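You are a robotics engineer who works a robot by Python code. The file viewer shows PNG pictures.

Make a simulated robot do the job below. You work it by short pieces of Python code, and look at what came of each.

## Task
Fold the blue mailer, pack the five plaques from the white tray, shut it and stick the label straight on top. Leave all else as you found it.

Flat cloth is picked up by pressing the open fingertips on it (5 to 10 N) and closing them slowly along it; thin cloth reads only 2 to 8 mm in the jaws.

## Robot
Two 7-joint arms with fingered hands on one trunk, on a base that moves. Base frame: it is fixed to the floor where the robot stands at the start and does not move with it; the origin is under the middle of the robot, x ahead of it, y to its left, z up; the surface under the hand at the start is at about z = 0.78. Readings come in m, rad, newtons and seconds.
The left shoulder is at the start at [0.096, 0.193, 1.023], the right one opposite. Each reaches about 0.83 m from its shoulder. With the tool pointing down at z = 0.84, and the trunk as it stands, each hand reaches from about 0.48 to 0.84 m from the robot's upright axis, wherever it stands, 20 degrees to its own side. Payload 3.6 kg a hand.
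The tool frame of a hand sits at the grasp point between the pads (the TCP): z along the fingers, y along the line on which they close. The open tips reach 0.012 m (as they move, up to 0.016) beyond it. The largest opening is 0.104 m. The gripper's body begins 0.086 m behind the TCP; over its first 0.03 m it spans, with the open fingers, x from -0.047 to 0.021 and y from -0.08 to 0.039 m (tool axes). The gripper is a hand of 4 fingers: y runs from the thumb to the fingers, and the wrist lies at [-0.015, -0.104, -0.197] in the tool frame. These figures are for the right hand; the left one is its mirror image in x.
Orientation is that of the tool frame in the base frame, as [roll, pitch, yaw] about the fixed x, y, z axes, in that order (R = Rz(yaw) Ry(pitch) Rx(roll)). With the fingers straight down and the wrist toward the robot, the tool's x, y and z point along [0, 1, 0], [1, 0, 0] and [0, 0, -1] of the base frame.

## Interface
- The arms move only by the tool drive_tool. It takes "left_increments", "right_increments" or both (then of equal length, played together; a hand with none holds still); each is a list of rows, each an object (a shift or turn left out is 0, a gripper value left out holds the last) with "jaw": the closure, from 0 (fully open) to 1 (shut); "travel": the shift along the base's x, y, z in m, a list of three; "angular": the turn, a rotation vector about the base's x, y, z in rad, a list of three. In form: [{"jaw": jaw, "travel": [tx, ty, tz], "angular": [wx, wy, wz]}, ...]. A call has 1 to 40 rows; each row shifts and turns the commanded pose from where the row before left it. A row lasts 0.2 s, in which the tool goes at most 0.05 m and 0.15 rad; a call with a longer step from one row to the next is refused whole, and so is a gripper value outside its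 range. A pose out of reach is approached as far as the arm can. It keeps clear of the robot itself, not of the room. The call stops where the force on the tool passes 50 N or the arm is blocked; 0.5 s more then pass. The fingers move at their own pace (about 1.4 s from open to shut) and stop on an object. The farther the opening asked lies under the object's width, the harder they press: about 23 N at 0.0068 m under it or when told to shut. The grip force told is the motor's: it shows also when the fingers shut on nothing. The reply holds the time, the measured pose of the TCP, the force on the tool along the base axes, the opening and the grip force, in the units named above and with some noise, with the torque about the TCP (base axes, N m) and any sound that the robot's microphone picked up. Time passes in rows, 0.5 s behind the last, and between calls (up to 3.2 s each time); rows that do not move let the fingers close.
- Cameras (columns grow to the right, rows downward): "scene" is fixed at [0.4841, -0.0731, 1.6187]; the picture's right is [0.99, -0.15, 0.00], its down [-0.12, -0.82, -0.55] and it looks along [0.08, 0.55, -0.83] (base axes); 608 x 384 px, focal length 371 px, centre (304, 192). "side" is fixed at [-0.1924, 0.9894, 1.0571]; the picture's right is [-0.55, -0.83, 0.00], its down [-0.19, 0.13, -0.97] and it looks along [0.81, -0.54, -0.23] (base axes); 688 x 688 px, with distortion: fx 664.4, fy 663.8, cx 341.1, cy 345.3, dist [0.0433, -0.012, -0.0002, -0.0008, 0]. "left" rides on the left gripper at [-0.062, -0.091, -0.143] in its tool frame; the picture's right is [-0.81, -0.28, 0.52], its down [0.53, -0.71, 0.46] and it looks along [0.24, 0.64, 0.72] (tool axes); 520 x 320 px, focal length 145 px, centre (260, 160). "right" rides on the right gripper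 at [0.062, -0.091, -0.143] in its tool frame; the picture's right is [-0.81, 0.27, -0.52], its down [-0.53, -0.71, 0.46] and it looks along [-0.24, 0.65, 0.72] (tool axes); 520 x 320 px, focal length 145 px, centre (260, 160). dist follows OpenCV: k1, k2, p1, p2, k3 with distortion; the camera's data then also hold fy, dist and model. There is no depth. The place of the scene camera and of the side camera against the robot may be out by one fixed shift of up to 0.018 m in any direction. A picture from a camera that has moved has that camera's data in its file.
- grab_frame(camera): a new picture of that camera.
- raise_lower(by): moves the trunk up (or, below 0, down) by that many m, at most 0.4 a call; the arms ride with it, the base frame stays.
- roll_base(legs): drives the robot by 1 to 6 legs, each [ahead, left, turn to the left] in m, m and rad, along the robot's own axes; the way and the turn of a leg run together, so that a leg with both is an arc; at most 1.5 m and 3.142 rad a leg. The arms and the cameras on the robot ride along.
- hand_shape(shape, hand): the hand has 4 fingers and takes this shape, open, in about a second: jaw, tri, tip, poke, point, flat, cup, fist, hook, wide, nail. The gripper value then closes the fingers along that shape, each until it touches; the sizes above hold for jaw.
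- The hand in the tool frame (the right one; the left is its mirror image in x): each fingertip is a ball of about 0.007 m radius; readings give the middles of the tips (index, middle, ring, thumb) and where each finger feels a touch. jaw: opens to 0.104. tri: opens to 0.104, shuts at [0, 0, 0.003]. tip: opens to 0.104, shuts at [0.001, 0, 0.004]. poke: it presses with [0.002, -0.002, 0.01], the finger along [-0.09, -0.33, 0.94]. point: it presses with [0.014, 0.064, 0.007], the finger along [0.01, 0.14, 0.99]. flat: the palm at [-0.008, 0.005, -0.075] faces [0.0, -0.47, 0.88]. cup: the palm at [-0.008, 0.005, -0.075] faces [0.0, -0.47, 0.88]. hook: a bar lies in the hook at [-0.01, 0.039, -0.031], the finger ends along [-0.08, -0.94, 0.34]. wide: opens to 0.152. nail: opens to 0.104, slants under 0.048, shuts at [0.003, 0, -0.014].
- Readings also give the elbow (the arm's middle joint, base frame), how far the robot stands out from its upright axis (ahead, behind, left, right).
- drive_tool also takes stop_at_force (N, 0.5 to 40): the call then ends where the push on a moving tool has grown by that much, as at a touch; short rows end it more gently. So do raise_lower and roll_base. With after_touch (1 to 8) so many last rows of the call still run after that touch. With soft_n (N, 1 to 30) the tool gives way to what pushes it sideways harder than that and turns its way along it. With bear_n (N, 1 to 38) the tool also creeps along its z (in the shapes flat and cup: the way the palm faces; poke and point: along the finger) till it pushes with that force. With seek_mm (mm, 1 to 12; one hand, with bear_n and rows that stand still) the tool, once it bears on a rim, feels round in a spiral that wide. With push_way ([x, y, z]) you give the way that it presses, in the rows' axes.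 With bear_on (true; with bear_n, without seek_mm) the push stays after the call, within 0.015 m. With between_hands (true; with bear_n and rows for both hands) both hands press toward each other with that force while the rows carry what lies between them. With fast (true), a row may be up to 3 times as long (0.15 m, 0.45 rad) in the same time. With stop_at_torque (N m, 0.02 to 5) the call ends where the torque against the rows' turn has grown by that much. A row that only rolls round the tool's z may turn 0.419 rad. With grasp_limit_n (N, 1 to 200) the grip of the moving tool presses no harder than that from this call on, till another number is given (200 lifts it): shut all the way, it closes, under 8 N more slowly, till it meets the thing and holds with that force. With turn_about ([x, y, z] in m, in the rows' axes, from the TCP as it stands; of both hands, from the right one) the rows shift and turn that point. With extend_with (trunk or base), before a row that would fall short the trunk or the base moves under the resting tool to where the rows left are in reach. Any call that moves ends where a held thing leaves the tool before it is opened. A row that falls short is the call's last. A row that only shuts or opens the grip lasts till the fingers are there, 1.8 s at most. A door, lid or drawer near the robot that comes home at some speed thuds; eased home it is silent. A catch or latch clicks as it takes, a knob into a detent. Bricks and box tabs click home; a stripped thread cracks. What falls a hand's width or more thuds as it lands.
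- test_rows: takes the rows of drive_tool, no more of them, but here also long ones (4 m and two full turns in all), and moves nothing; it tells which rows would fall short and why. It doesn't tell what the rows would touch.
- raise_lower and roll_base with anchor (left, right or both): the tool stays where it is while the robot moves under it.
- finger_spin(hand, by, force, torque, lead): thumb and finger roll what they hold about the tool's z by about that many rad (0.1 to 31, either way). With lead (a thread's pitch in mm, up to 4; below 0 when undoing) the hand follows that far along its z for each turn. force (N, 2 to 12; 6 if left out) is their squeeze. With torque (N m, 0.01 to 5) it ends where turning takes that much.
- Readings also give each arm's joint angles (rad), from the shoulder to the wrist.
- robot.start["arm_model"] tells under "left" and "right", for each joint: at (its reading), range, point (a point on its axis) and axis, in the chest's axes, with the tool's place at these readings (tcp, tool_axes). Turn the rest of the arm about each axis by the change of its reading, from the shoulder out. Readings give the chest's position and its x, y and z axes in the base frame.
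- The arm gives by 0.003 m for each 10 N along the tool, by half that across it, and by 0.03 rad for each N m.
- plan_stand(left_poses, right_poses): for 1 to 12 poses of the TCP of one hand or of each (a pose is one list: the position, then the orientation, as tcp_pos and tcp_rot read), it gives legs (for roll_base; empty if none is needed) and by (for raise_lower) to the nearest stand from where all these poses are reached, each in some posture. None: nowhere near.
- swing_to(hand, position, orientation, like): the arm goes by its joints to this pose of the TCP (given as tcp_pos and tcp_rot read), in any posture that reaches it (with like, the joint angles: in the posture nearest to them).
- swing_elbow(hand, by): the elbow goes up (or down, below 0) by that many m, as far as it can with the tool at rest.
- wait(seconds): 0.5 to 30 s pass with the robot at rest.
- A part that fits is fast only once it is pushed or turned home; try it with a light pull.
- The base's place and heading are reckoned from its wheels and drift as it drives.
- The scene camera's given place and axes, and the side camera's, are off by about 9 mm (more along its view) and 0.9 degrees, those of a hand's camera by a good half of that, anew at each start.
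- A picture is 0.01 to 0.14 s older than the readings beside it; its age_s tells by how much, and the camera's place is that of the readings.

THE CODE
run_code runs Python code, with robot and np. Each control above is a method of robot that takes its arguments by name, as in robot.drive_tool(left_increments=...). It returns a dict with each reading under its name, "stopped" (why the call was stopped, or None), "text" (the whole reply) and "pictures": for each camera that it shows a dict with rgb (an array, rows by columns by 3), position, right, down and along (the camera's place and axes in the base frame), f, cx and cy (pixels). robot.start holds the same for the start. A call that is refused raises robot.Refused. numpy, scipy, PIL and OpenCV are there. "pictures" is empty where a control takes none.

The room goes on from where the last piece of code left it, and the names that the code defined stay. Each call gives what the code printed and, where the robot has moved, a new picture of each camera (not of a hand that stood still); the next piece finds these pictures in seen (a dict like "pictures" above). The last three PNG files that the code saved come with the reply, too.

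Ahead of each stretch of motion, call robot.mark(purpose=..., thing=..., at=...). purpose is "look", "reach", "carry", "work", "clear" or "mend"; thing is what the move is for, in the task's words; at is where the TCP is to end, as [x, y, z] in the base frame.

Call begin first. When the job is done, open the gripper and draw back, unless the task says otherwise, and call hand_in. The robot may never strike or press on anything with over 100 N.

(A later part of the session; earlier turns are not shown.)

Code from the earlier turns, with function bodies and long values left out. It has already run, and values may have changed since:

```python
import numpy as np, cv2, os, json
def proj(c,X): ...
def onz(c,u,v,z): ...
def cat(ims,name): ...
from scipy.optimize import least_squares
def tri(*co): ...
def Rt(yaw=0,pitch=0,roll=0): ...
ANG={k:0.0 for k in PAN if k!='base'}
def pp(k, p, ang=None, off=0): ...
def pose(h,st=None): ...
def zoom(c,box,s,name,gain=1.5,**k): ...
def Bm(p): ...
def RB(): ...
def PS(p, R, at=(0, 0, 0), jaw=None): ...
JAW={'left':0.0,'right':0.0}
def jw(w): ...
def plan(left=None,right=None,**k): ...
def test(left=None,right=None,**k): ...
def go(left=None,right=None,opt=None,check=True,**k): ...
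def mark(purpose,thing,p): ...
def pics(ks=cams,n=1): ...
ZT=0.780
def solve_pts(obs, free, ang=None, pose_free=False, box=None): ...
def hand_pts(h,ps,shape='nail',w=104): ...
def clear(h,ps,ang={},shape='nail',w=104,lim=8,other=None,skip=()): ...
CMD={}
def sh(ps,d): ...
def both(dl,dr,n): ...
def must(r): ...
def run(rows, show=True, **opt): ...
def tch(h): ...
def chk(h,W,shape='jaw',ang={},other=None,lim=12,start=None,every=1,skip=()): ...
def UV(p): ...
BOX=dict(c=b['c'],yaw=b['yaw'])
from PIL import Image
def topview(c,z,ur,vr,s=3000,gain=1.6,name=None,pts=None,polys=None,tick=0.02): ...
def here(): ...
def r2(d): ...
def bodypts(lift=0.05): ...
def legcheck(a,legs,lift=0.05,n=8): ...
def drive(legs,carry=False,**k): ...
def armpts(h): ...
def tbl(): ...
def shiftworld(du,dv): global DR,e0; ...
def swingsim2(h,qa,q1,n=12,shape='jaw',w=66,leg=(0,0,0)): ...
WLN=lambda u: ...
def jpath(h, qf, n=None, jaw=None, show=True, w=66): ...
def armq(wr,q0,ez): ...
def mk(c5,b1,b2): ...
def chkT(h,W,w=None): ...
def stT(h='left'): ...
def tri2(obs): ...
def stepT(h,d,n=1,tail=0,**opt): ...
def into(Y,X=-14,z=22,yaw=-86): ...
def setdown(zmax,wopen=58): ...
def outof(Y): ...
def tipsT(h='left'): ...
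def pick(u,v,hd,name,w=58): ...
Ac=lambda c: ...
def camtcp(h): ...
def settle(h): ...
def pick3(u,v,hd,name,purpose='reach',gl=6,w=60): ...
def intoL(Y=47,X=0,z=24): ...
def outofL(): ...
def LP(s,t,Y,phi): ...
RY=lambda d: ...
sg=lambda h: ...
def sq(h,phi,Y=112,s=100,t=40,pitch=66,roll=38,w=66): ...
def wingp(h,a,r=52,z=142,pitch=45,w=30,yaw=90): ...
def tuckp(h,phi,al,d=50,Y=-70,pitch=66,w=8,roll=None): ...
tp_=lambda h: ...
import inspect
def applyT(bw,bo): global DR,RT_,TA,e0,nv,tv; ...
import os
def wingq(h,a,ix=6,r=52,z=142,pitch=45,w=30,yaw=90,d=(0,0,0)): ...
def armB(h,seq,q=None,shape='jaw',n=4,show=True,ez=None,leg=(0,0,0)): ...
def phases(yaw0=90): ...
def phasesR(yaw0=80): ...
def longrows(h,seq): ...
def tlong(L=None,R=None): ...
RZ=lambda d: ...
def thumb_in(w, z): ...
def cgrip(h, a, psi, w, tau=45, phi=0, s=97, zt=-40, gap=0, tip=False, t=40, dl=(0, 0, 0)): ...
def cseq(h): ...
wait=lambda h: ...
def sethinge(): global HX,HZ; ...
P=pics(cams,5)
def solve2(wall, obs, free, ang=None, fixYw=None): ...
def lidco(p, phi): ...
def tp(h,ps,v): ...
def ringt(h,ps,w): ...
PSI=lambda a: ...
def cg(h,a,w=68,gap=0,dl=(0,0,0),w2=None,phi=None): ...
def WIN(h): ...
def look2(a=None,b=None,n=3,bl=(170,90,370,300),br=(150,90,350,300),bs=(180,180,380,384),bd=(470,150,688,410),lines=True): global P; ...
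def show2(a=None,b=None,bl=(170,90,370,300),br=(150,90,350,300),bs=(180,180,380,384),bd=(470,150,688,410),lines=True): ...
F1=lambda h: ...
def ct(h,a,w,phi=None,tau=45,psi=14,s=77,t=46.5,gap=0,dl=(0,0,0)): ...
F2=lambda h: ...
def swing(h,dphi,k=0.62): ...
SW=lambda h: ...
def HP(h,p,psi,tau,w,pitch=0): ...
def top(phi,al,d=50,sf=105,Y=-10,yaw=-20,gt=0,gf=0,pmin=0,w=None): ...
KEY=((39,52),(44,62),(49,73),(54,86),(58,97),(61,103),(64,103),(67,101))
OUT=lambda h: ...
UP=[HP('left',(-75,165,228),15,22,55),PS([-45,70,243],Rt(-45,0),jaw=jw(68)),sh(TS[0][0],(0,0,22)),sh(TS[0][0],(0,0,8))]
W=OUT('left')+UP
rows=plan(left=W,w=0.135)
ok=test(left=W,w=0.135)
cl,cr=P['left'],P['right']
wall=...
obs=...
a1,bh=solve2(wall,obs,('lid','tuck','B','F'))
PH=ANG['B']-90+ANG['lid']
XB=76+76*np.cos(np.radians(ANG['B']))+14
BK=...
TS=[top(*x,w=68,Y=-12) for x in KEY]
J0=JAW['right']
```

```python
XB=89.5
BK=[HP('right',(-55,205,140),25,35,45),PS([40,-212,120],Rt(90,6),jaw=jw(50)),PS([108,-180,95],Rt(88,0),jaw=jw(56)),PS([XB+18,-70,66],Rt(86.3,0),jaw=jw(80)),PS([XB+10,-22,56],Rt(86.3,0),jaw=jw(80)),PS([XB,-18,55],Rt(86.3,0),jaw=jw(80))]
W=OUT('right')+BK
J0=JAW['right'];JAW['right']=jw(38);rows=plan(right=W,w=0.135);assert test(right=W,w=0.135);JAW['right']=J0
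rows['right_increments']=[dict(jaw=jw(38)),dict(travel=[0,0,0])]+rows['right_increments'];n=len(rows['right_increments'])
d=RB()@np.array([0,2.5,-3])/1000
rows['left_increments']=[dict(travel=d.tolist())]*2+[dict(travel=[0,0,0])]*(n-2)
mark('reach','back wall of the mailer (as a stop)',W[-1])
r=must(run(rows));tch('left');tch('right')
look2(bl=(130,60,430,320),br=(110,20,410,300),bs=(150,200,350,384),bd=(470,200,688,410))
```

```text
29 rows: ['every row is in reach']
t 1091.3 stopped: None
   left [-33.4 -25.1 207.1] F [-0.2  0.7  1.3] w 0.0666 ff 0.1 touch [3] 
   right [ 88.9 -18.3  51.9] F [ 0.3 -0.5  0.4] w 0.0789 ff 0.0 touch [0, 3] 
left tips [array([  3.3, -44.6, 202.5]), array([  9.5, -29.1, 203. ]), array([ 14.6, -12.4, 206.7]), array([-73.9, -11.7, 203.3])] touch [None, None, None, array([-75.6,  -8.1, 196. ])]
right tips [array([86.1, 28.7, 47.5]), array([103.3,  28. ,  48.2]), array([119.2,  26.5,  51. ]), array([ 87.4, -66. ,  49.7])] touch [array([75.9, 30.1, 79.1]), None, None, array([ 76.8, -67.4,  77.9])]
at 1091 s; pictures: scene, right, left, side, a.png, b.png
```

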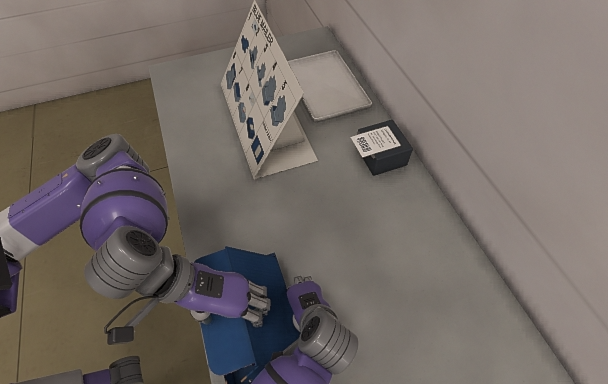

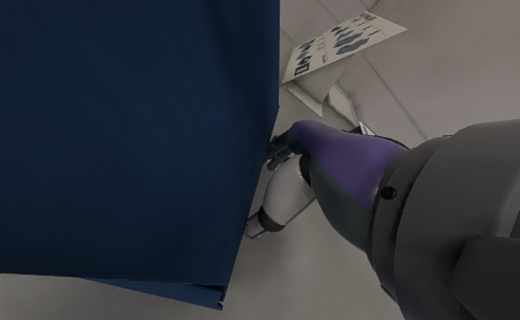

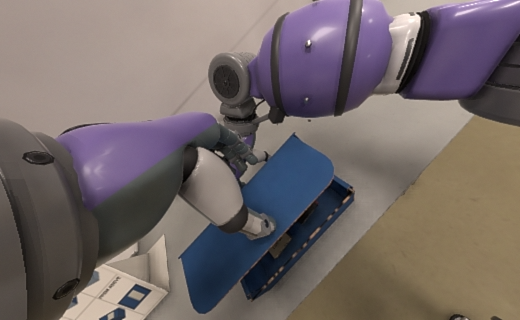

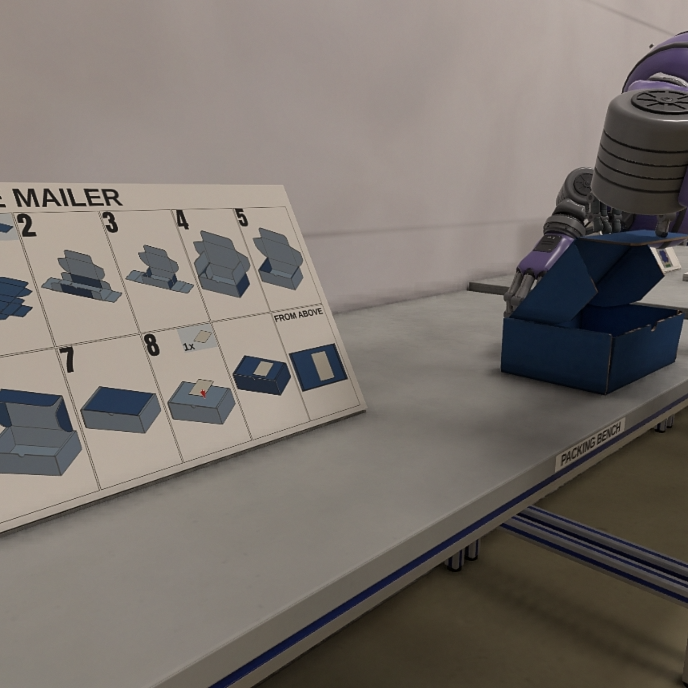

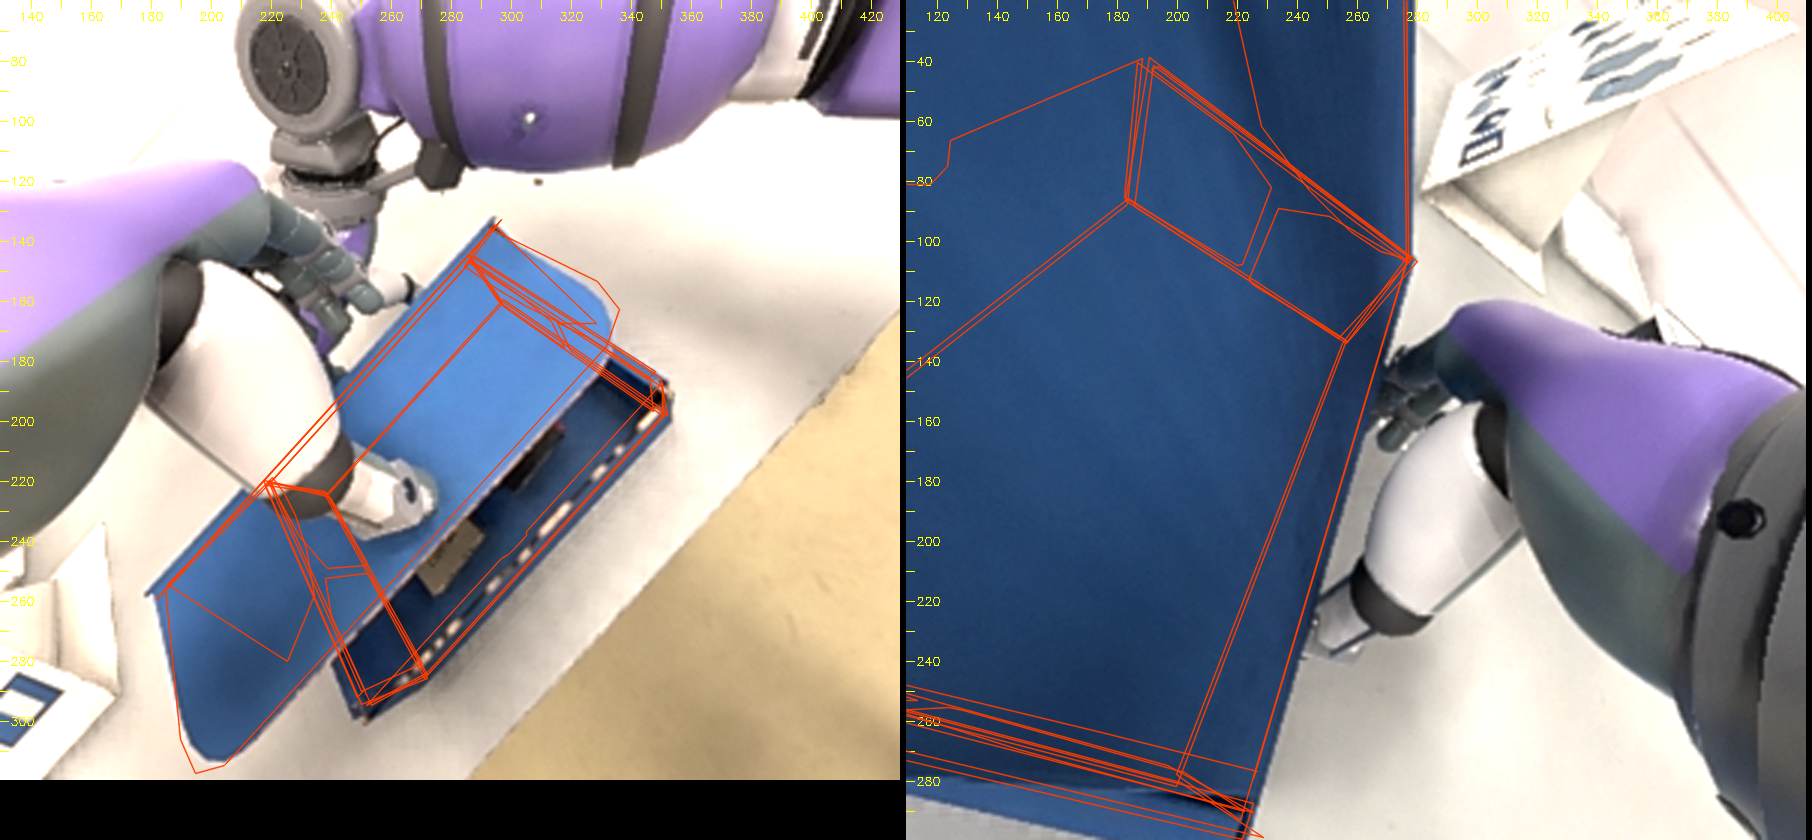

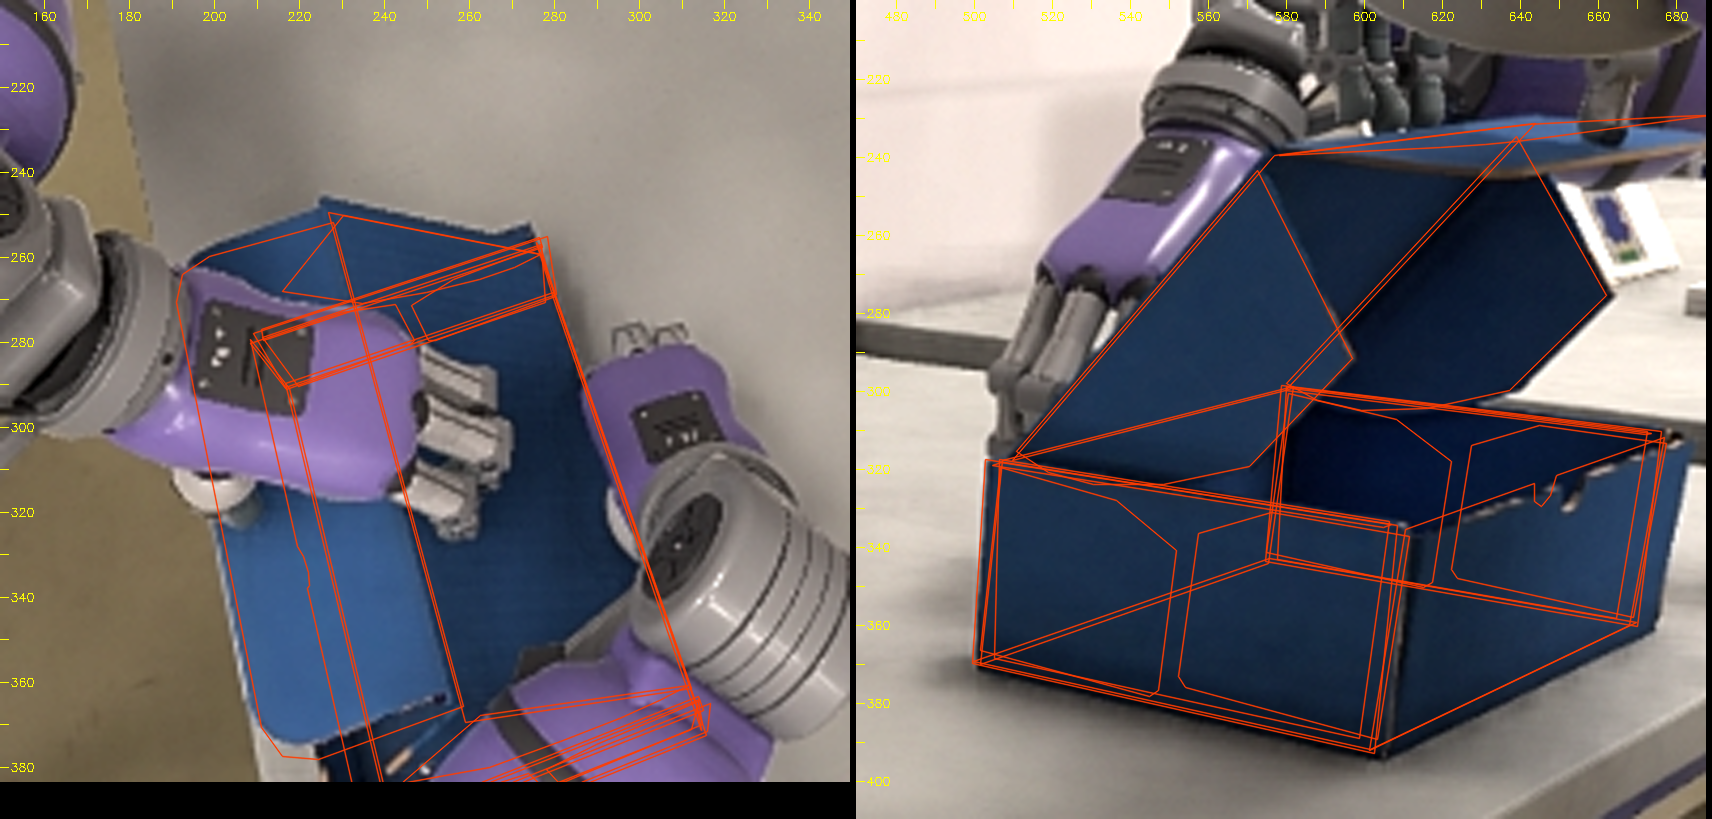

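```python
cl=P['left'];a1,_=solve_pts([(cl,'F',(-153,116.5),(251.5,300.5)),(cl,'F',(-153,-116.5),(353,191.5))],('F',));ANG['F']=a1['F']
ANG['B']=90.7;sethinge();print((pp('F',[(-153,0)],ANG,1.3)-[0,0,ZT])*1000)
settle('left');print(Bm(CMD['left'][0]).round(1))
KEY=((43,62,57),(49,74,55.5),(54,87,54),(58,98,52.5),(61,104,51.5),(64,104,51),(67,102,51))
TS=[top(*x,w=68,Y=-9) for x in KEY]
for x,t in zip(KEY,TS):
    a=np.radians(x[1]);print(x,Bm(t[0][0]).round(),'pit %.0f sf %.0f'%t[2:],'edge',LP(148+71*np.cos(a),71*np.sin(a),0,x[0]).round(),clear('left',t[0],{'lid':x[0]-0.7,'tuck':x[1]},shape='jaw',w=68,lim=10,other=hand_pts('right',pose('right'),'jaw',80)))
W=[t[0] for t in TS[:5]];print(test(left=W,v=0.008,w=0.05))
```

```text
{'F': 83.1} [-0.  0. -0.] res [ 2.5 -1.3  1.2 -1.7]
hinge 75.03485693401548 80.29410420317573
[-83.97659633   0.          77.89676175]
settle left [-2.  -1.5 -0.3] vs cmd [-2.1 -0.2  0.5]
[-35.6 -26.3 206.8]
(43, 62, 57) [-45. -23. 184.] pit 0 sf 128 edge [-94.   0. 170.] ['f-lid -0', 'th-tuck -0', 'f-tuck 10']
(49, 74, 55.5) [-50. -23. 163.] pit 9 sf 122 edge [-96.   0. 139.] ['f-lid -2', 'th-tuck -0']
(54, 87, 54) [-49. -23. 144.] pit 17 sf 113 edge [-89.   0. 112.] ['f-lid -2', 'th-tuck -0']
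(58, 98, 52.5) [-44. -23. 130.] pit 21 sf 102 edge [-79.   0.  94.] ['f-lid -2', 'th-tuck -0']
(61, 104, 51.5) [-41. -23. 121.] pit 22 sf 96 edge [-73.   0.  83.] ['f-lid -2', 'th-tuck -0']
(64, 104, 51) [-43. -23. 115.] pit 25 sf 95 edge [-73.   0.  76.] ['f-lid -2', 'th-tuck -0']
(67, 102, 51) [-46. -23. 110.] pit 28 sf 97 edge [-75.   0.  68.] ['th-F 5', 'f-lid -2', 'th-tuck -0']
15 rows: ['every row is in reach']
True
at 1091 s; pictures: scene, side
```

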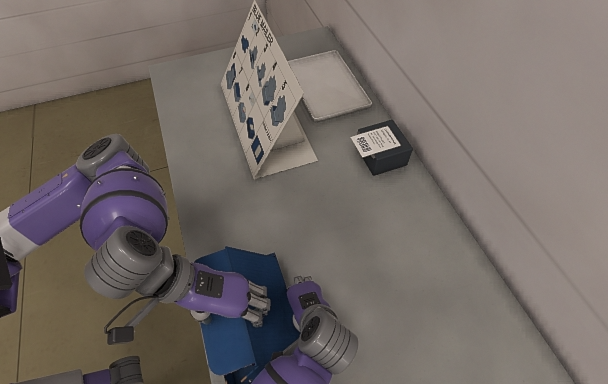

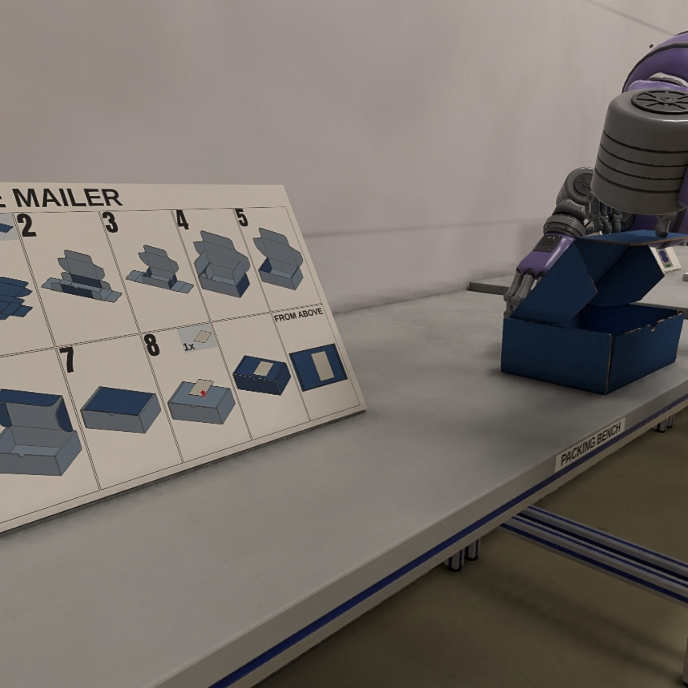

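```python
KEY=((43,62,57),(48.5,74,55.5),(53,87,54),(57,97,52.5),(60,102.5,51.5))
W=[top(*x,w=68,Y=-9,gf=1.5)[0] for x in KEY]
mark('work','front flap of the mailer lid',W[-1])
r=go(left=W,v=0.008,w=0.05,opt=dict(stop_at_force=12));tch('left');tch('right')
look2({**ANG,'lid':59.3,'tuck':102},bl=(130,60,430,320),br=(0,20,330,320),bs=(150,200,350,384),bd=(490,220,688,410))
```

```text
15 rows: ['every row is in reach']
t 1095.3 stopped: None
   left [-41.1 -22.2 125.8] F [-1.8 -0.   3.6] w 0.0673 ff 5.4 touch [0, 3] 
   right [ 88.6 -18.5  51.7] F [ 1.8 -0.1 -0.3] w 0.0782 ff 0.3 touch [0, 3] 
left tips [array([ -7.8, -41.2, 136.2]), array([ -2.3, -25.6, 139. ]), array([ -1. ,  -7.8, 143.3]), array([-76.4,  -8.3, 107.4])] touch [array([-11.1, -41.3, 131.1]), None, None, array([-70.9,  -8.2, 105.9])]
right tips [array([85.4, 27.5, 48.7]), array([101.8,  27.5,  47.3]), array([118.8,  26.4,  50.8]), array([ 86.1, -65.3,  48.8])] touch [array([77.4, 29.7, 77.9]), None, None, array([ 75.8, -66.3,  77.4])]
at 1095 s; pictures: scene, left, side, a.png, b.png
```

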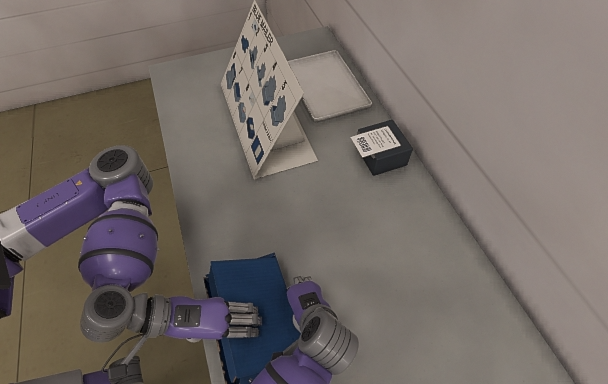

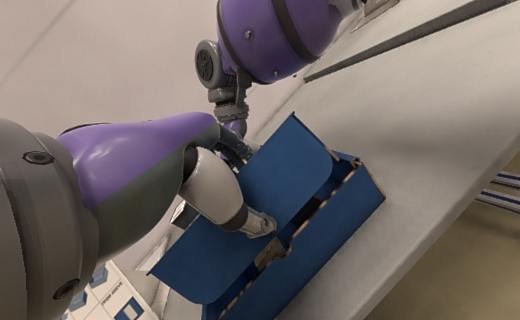

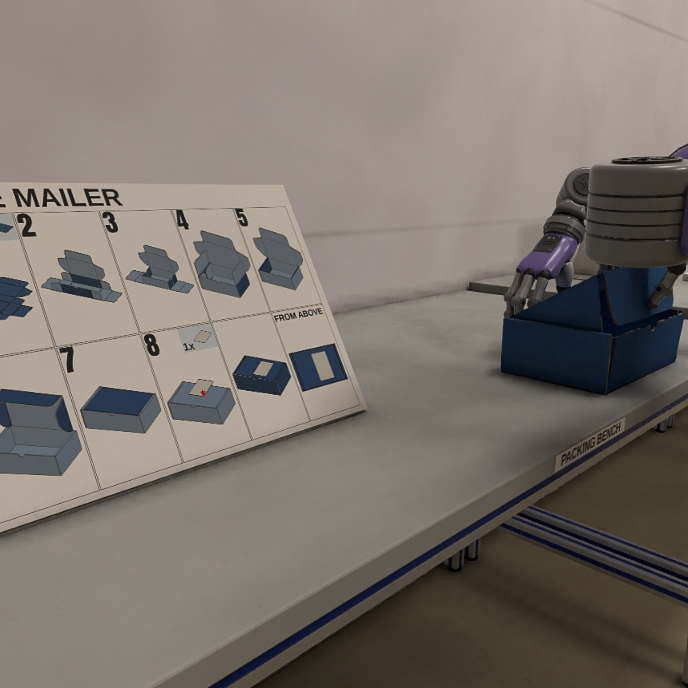

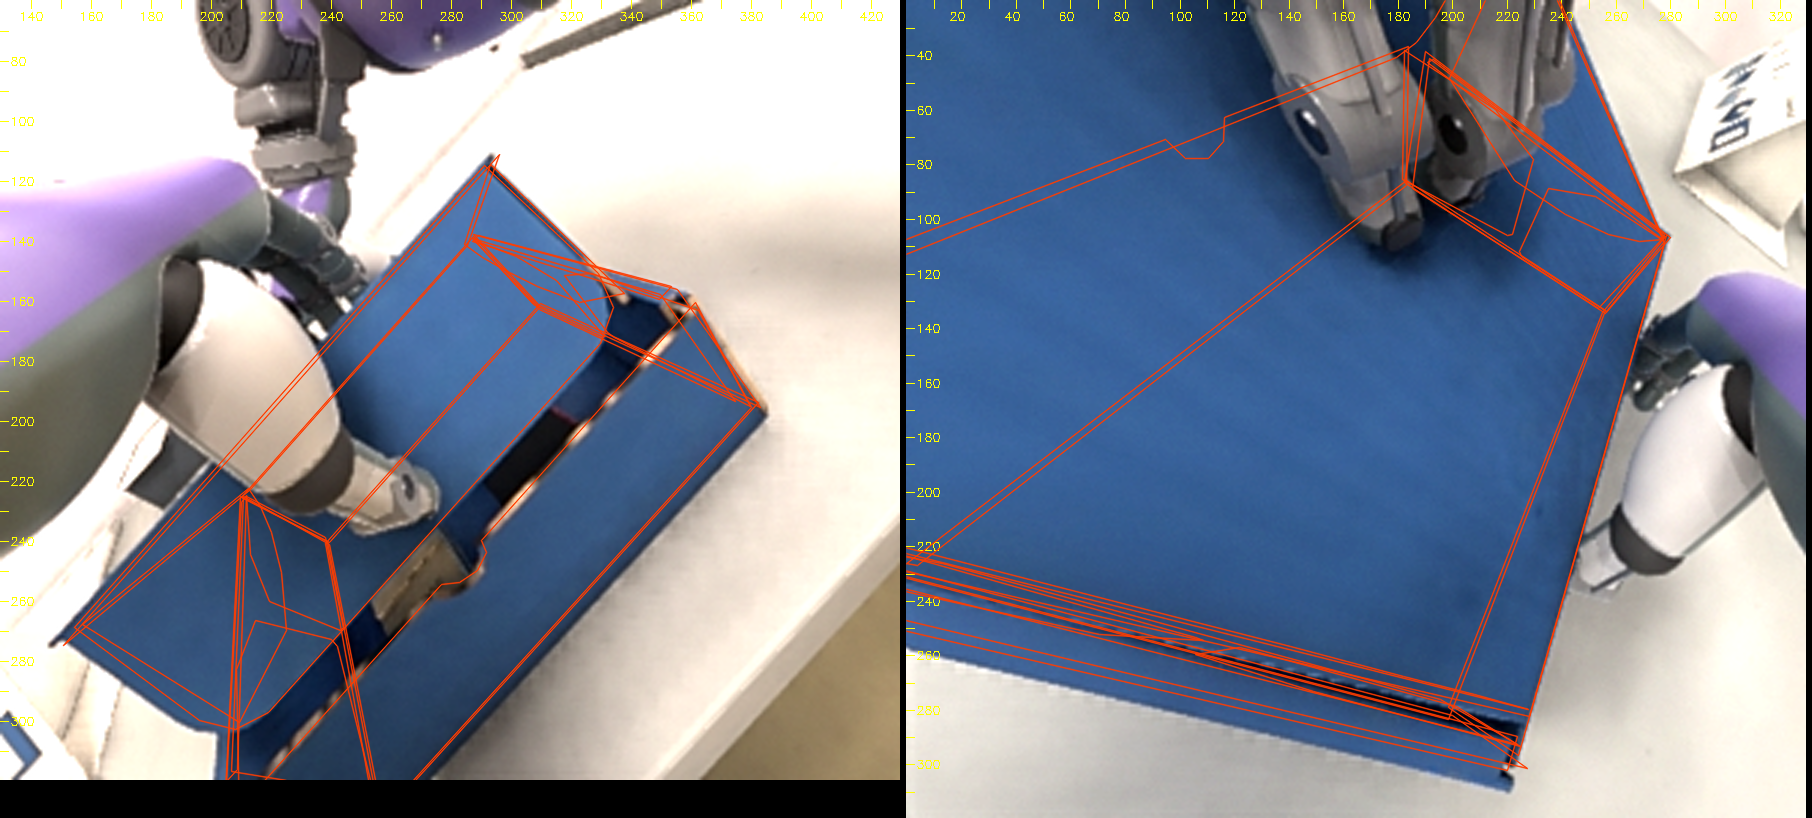

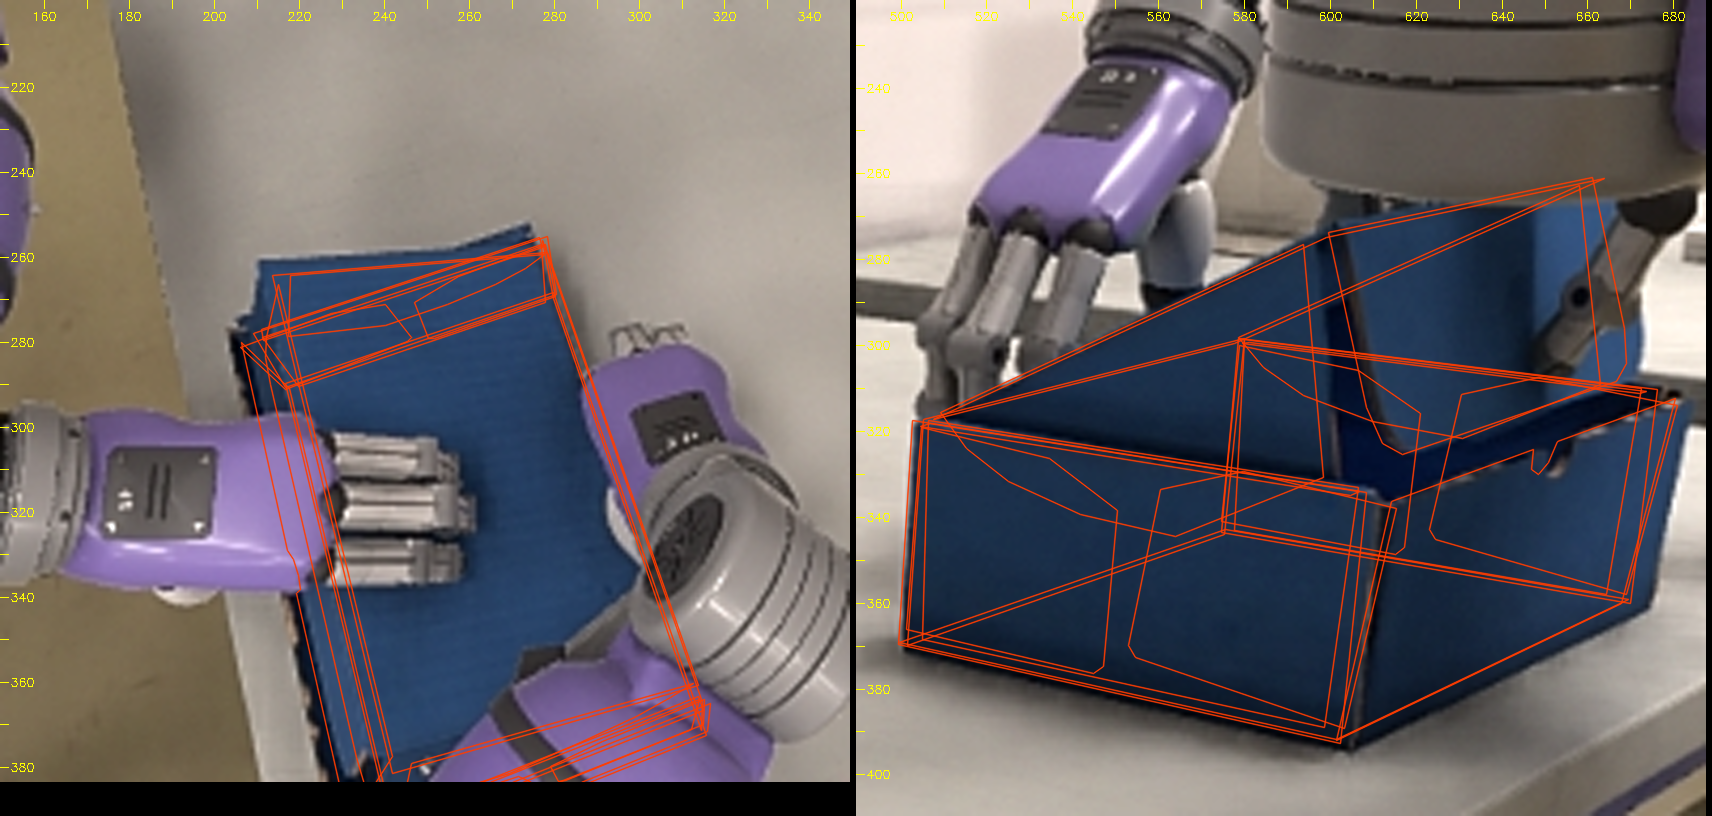

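```python
settle('left')
def lidp(phi,pit,sf=99,w=68,yaw=-20,Y=-37,g=1.0):
    return PS(LP(sf,-8.3-g,Y,phi),RY(-pit)@Rt(yaw,0),(0,w/2+7,3.5),jaw=jw(w))
W=[top(*x,w=68,Y=-9,gf=1.5)[0] for x in((63.5,102.5,51),(66.5,101,51))]
print(lidco(tp('left',W[-1],(0,41,3.5)),66.5).round(1))
W+=[lidp(72,20),lidp(78,12),lidp(84,5),lidp(90,0),lidp(93.5,0)]
for ph,ps in zip((63.5,66.5,72,78,84,90,93),W):print(ph,Bm(ps[0]).round(),'thumb',tp('left',ps,(0,-41,2)).round(),clear('left',ps,{'lid':ph-0.7,'tuck':98},shape='jaw',w=68,lim=10,other=hand_pts('right',pose('right'),'jaw',80)))
mark('work','mailer lid (press it shut)',W[-1])
r=go(left=W,v=0.008,w=0.06,opt=dict(stop_at_force=14));tch('left');tch('right')
look2({**ANG,'lid':90,'tuck':85},bl=(130,60,430,320),br=(0,20,330,320),bs=(150,200,350,384),bd=(490,220,688,410),lines=False)
```

```text
settle left [-0.2 -0.7 -0.9] vs cmd [ 0.8  0.3 -0.4]
[ 99.1  -9.2 -37. ]
63.5 [-44. -23. 118.] thumb [-78.  -9.  99.] ['f-lid -0', 'th-tuck -4']
66.5 [-47. -23. 112.] thumb [-80.  -9.  92.] ['th-F 6', 'f-lid -0', 'th-tuck -3']
72 [-54. -23. 110.] thumb [-89.  -9.  95.] ['th-F 9', 'f-lid 0', 'th-tuck 9']
78 [-58. -23. 105.] thumb [-96.  -9.  95.] ['f-lid 1']
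84 [-61. -23. 100.] thumb [-99.  -9.  95.] ['f-lid 1']
90 [-62. -23.  93.] thumb [-101.   -9.   91.] ['f-lid 2']
93 [-63. -23.  87.] thumb [-101.   -9.   85.] ['th-F 9', 'f-lid 0']
14 rows: ['every row is in reach']
  >> ['stopped in row 10 (left hand): the held thing left the tool; the commanded pose is now the measured one']
t 1099.5 stopped: None
   left [-62.7 -22.7  89.4] F [1.9 0.4 5.6] w 0.0691 ff 0.1 touch [1] 
   right [ 88.5 -18.4  51.7] F [ 0.2 -0.6  0. ] w 0.0798 ff 0.1 touch [] 
left tips [array([-26.3, -42. ,  85.9]), array([-19.8, -26.2,  86. ]), array([-14.6, -10.1,  90.1]), array([-102.4,   -8.9,   86.2])] touch [None, array([-19.5, -27.7,  77.5]), None, None]
right tips [array([85.2, 28.1, 47.8]), array([101.7,  27.6,  47.3]), array([118.7,  26.5,  50.8]), array([ 85.5, -66.5,  48.9])] touch []
at 1099 s; pictures: scene, left, side, a.png, b.png
```

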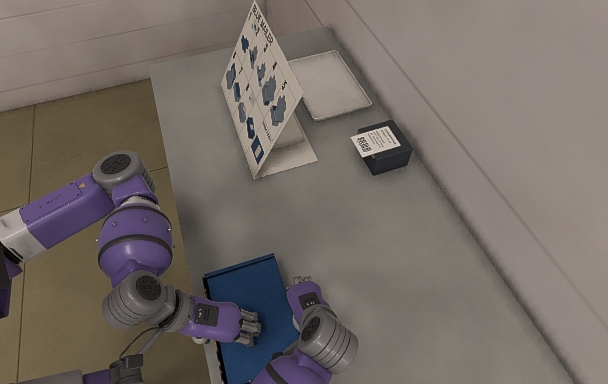

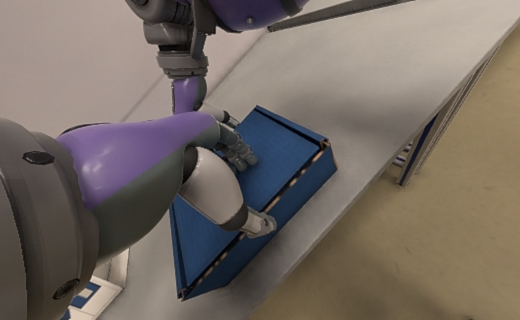

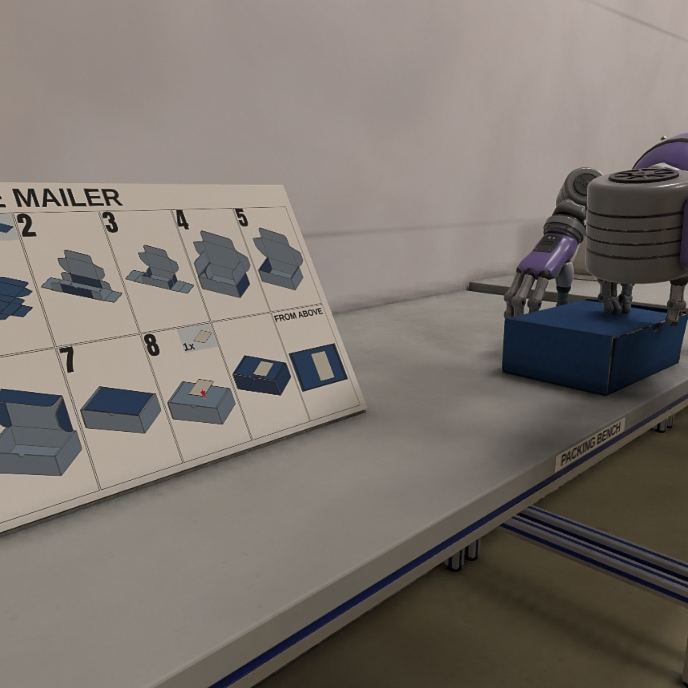

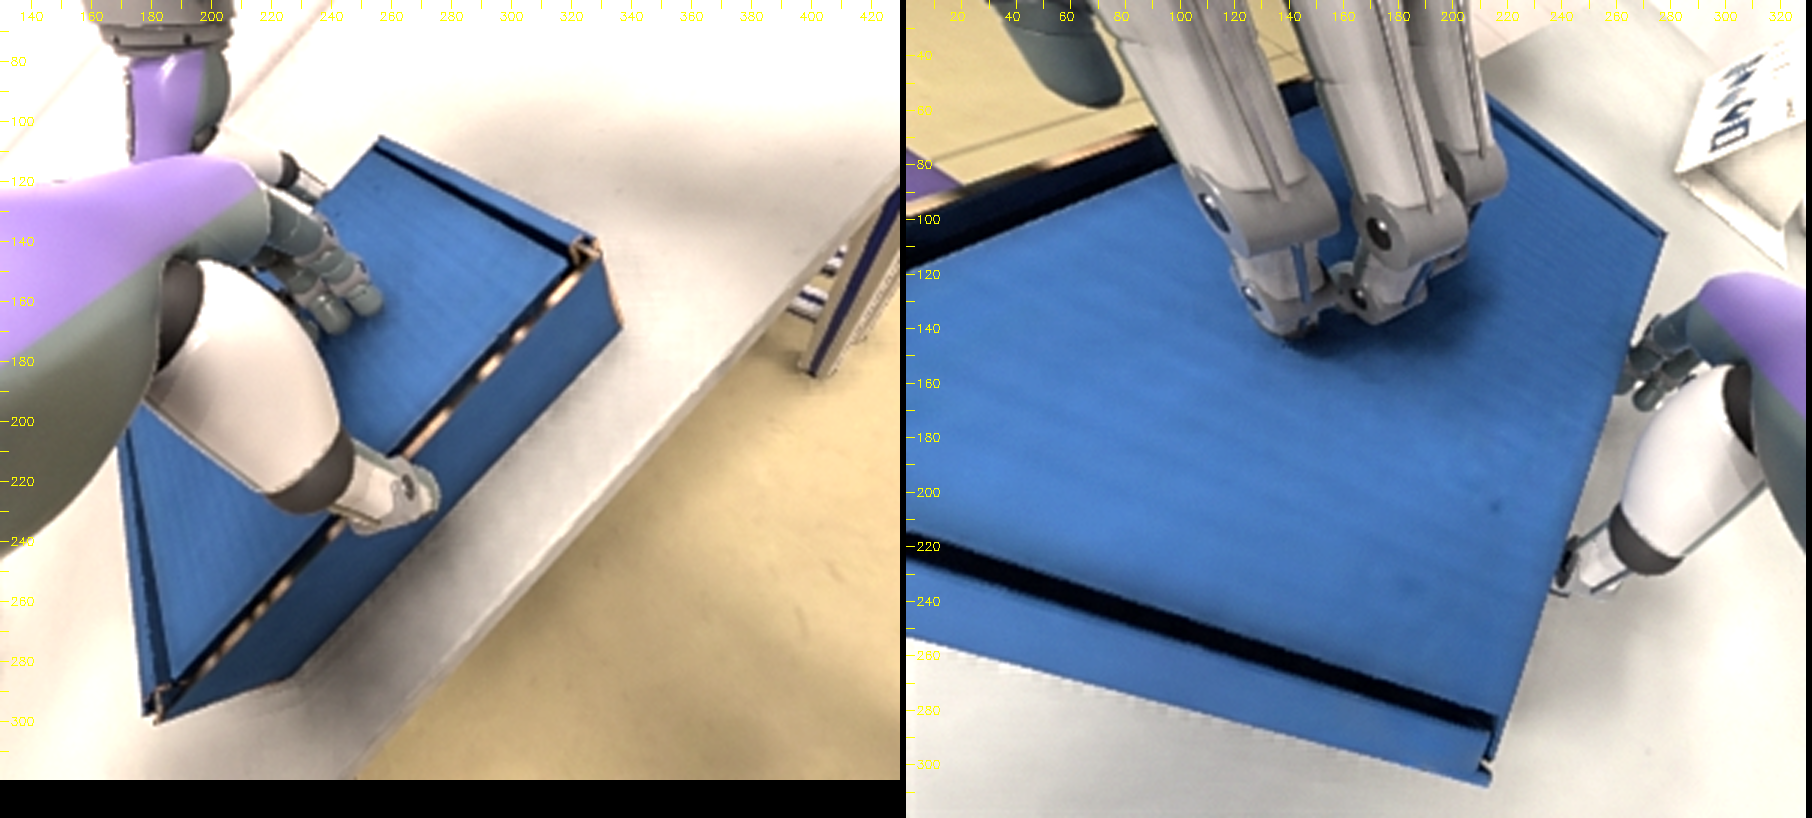

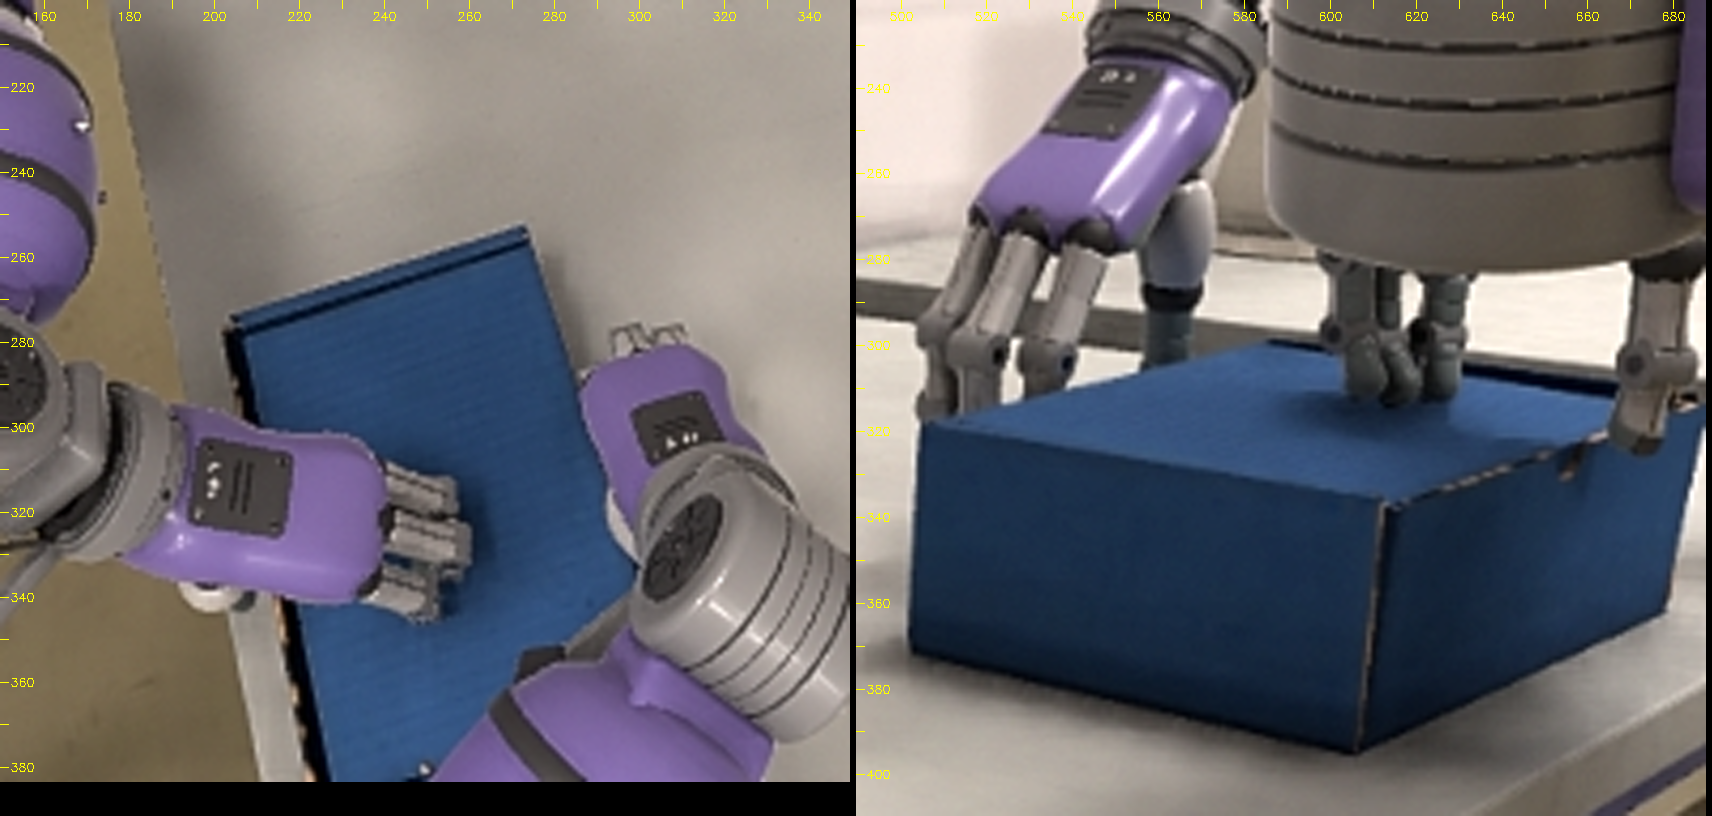

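```python
P=pics(('scene','right'),10)
zoom(P['scene'],(335,105,425,185),12,'a.png',1.2)
zoom(P['right'],(300,60,400,140),10,'b.png',2.0)
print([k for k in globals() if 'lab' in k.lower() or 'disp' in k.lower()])
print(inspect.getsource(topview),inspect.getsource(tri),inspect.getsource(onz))
```

```text
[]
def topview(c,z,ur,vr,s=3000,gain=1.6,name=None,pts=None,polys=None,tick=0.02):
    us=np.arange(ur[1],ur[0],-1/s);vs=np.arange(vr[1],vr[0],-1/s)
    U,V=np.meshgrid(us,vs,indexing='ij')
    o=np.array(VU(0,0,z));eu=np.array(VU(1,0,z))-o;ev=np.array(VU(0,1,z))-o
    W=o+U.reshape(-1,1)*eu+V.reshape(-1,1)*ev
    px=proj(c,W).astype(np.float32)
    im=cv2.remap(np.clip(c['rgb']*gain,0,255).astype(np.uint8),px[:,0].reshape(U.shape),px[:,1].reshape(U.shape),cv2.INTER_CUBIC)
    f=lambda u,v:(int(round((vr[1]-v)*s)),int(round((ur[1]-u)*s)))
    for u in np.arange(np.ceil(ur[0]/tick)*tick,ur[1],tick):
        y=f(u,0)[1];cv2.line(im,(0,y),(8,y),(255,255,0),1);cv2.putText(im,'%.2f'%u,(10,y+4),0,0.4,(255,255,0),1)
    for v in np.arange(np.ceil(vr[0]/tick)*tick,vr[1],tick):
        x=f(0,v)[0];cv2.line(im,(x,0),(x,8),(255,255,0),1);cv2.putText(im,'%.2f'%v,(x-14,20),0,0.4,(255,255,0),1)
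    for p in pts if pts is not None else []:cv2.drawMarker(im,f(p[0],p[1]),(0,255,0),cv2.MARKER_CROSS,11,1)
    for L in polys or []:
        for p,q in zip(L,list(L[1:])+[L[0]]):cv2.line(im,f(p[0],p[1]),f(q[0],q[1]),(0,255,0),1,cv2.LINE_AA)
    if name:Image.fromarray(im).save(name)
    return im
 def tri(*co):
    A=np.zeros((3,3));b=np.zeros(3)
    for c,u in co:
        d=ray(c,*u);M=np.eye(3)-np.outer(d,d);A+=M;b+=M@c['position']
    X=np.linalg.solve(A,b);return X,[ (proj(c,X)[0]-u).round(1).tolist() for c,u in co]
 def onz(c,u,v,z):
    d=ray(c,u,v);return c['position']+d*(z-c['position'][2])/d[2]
at 1099 s; pictures: a.png, b.png
```

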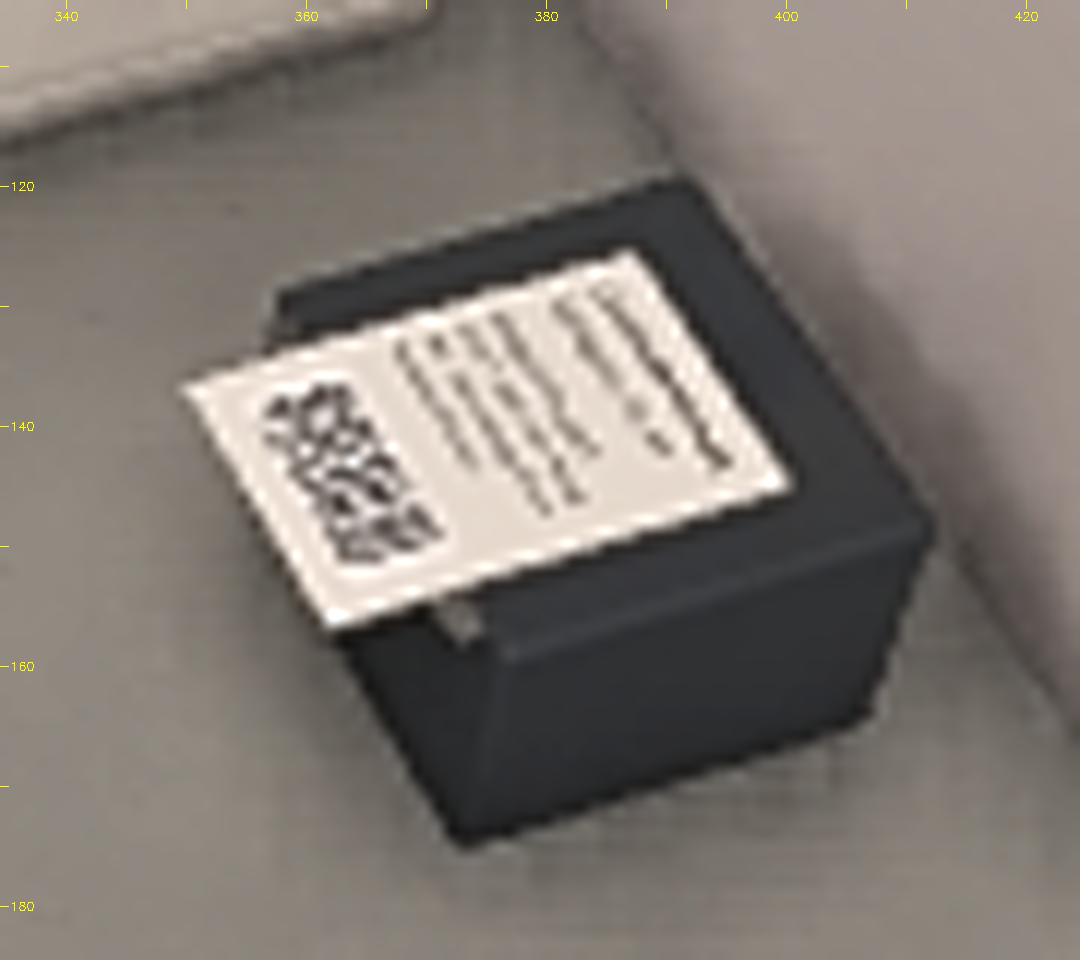

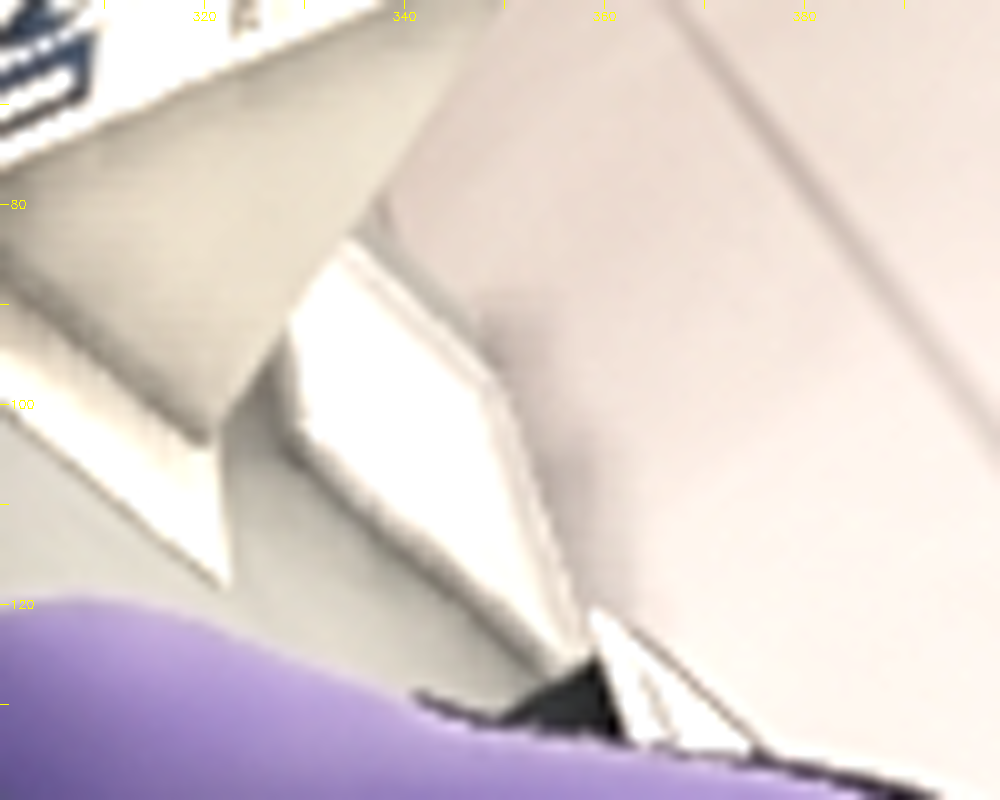

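```python
cs=P['scene']
b1_=onz(cs,373,175.3,ZT);b2_=onz(cs,407,164,ZT)
for b_,u in((b1_,(376.5,159)),(b2_,(412.3,148.5))):
    z=least_squares(lambda z:proj(cs,b_+[0,0,z[0]])[0]-u,[0.07]);print(UV(b_).round(3),z.x,z.fun.round(1))
for z in(0.07,0.075):
    print(z,'top',[UV(onz(cs,*u,ZT+z))[:2].round(3) for u in((376.5,159),(412.3,148.5),(391.5,119),(357.5,129))])
    Lc=np.array([UV(onz(cs,*u,ZT+z+0.002)) for u in((349.3,136.5),(362,157.3),(400.7,145),(387.3,125.3))]);print(Lc.round(4),[round(np.linalg.norm(Lc[i]-Lc[(i+1)%4])*1000,1) for i in range(4)])
P.update(pics(('left','side'),4))
zoom(P['left'],(165,95,350,310),4.6,'a.png',1.6);zoom(P['side'],(490,285,688,405),5,'b.png',1.8);zoom(P['scene'],(190,240,320,384),6,'c.png',1.6)
print(here())
```

```text
[ 0.534  0.421 -0.   ] [0.0713804] [0.5 0.1]
[ 0.642  0.424 -0.   ] [0.06694127] [0.2 0.1]
0.07 top [array([0.533, 0.423]), array([0.64 , 0.423]), array([0.638, 0.541]), array([0.53 , 0.538])]
[[0.4967 0.5188 0.072 ]
 [0.4987 0.4396 0.072 ]
 [0.6149 0.4431 0.072 ]
 [0.614  0.5212 0.072 ]] [np.float64(79.2), np.float64(116.2), np.float64(78.1), np.float64(117.4)]
0.075 top [array([0.531, 0.419]), array([0.636, 0.419]), array([0.635, 0.537]), array([0.528, 0.534])]
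[[0.4944 0.5147 0.077 ]
 [0.4964 0.4361 0.077 ]
 [0.6118 0.4396 0.077 ]
 [0.611  0.5171 0.077 ]] [np.float64(78.7), np.float64(115.4), np.float64(77.6), np.float64(116.6)]
[-0.42250313  0.11419805  0.03858117]
at 1099 s; pictures: a.png, b.png, c.png
```

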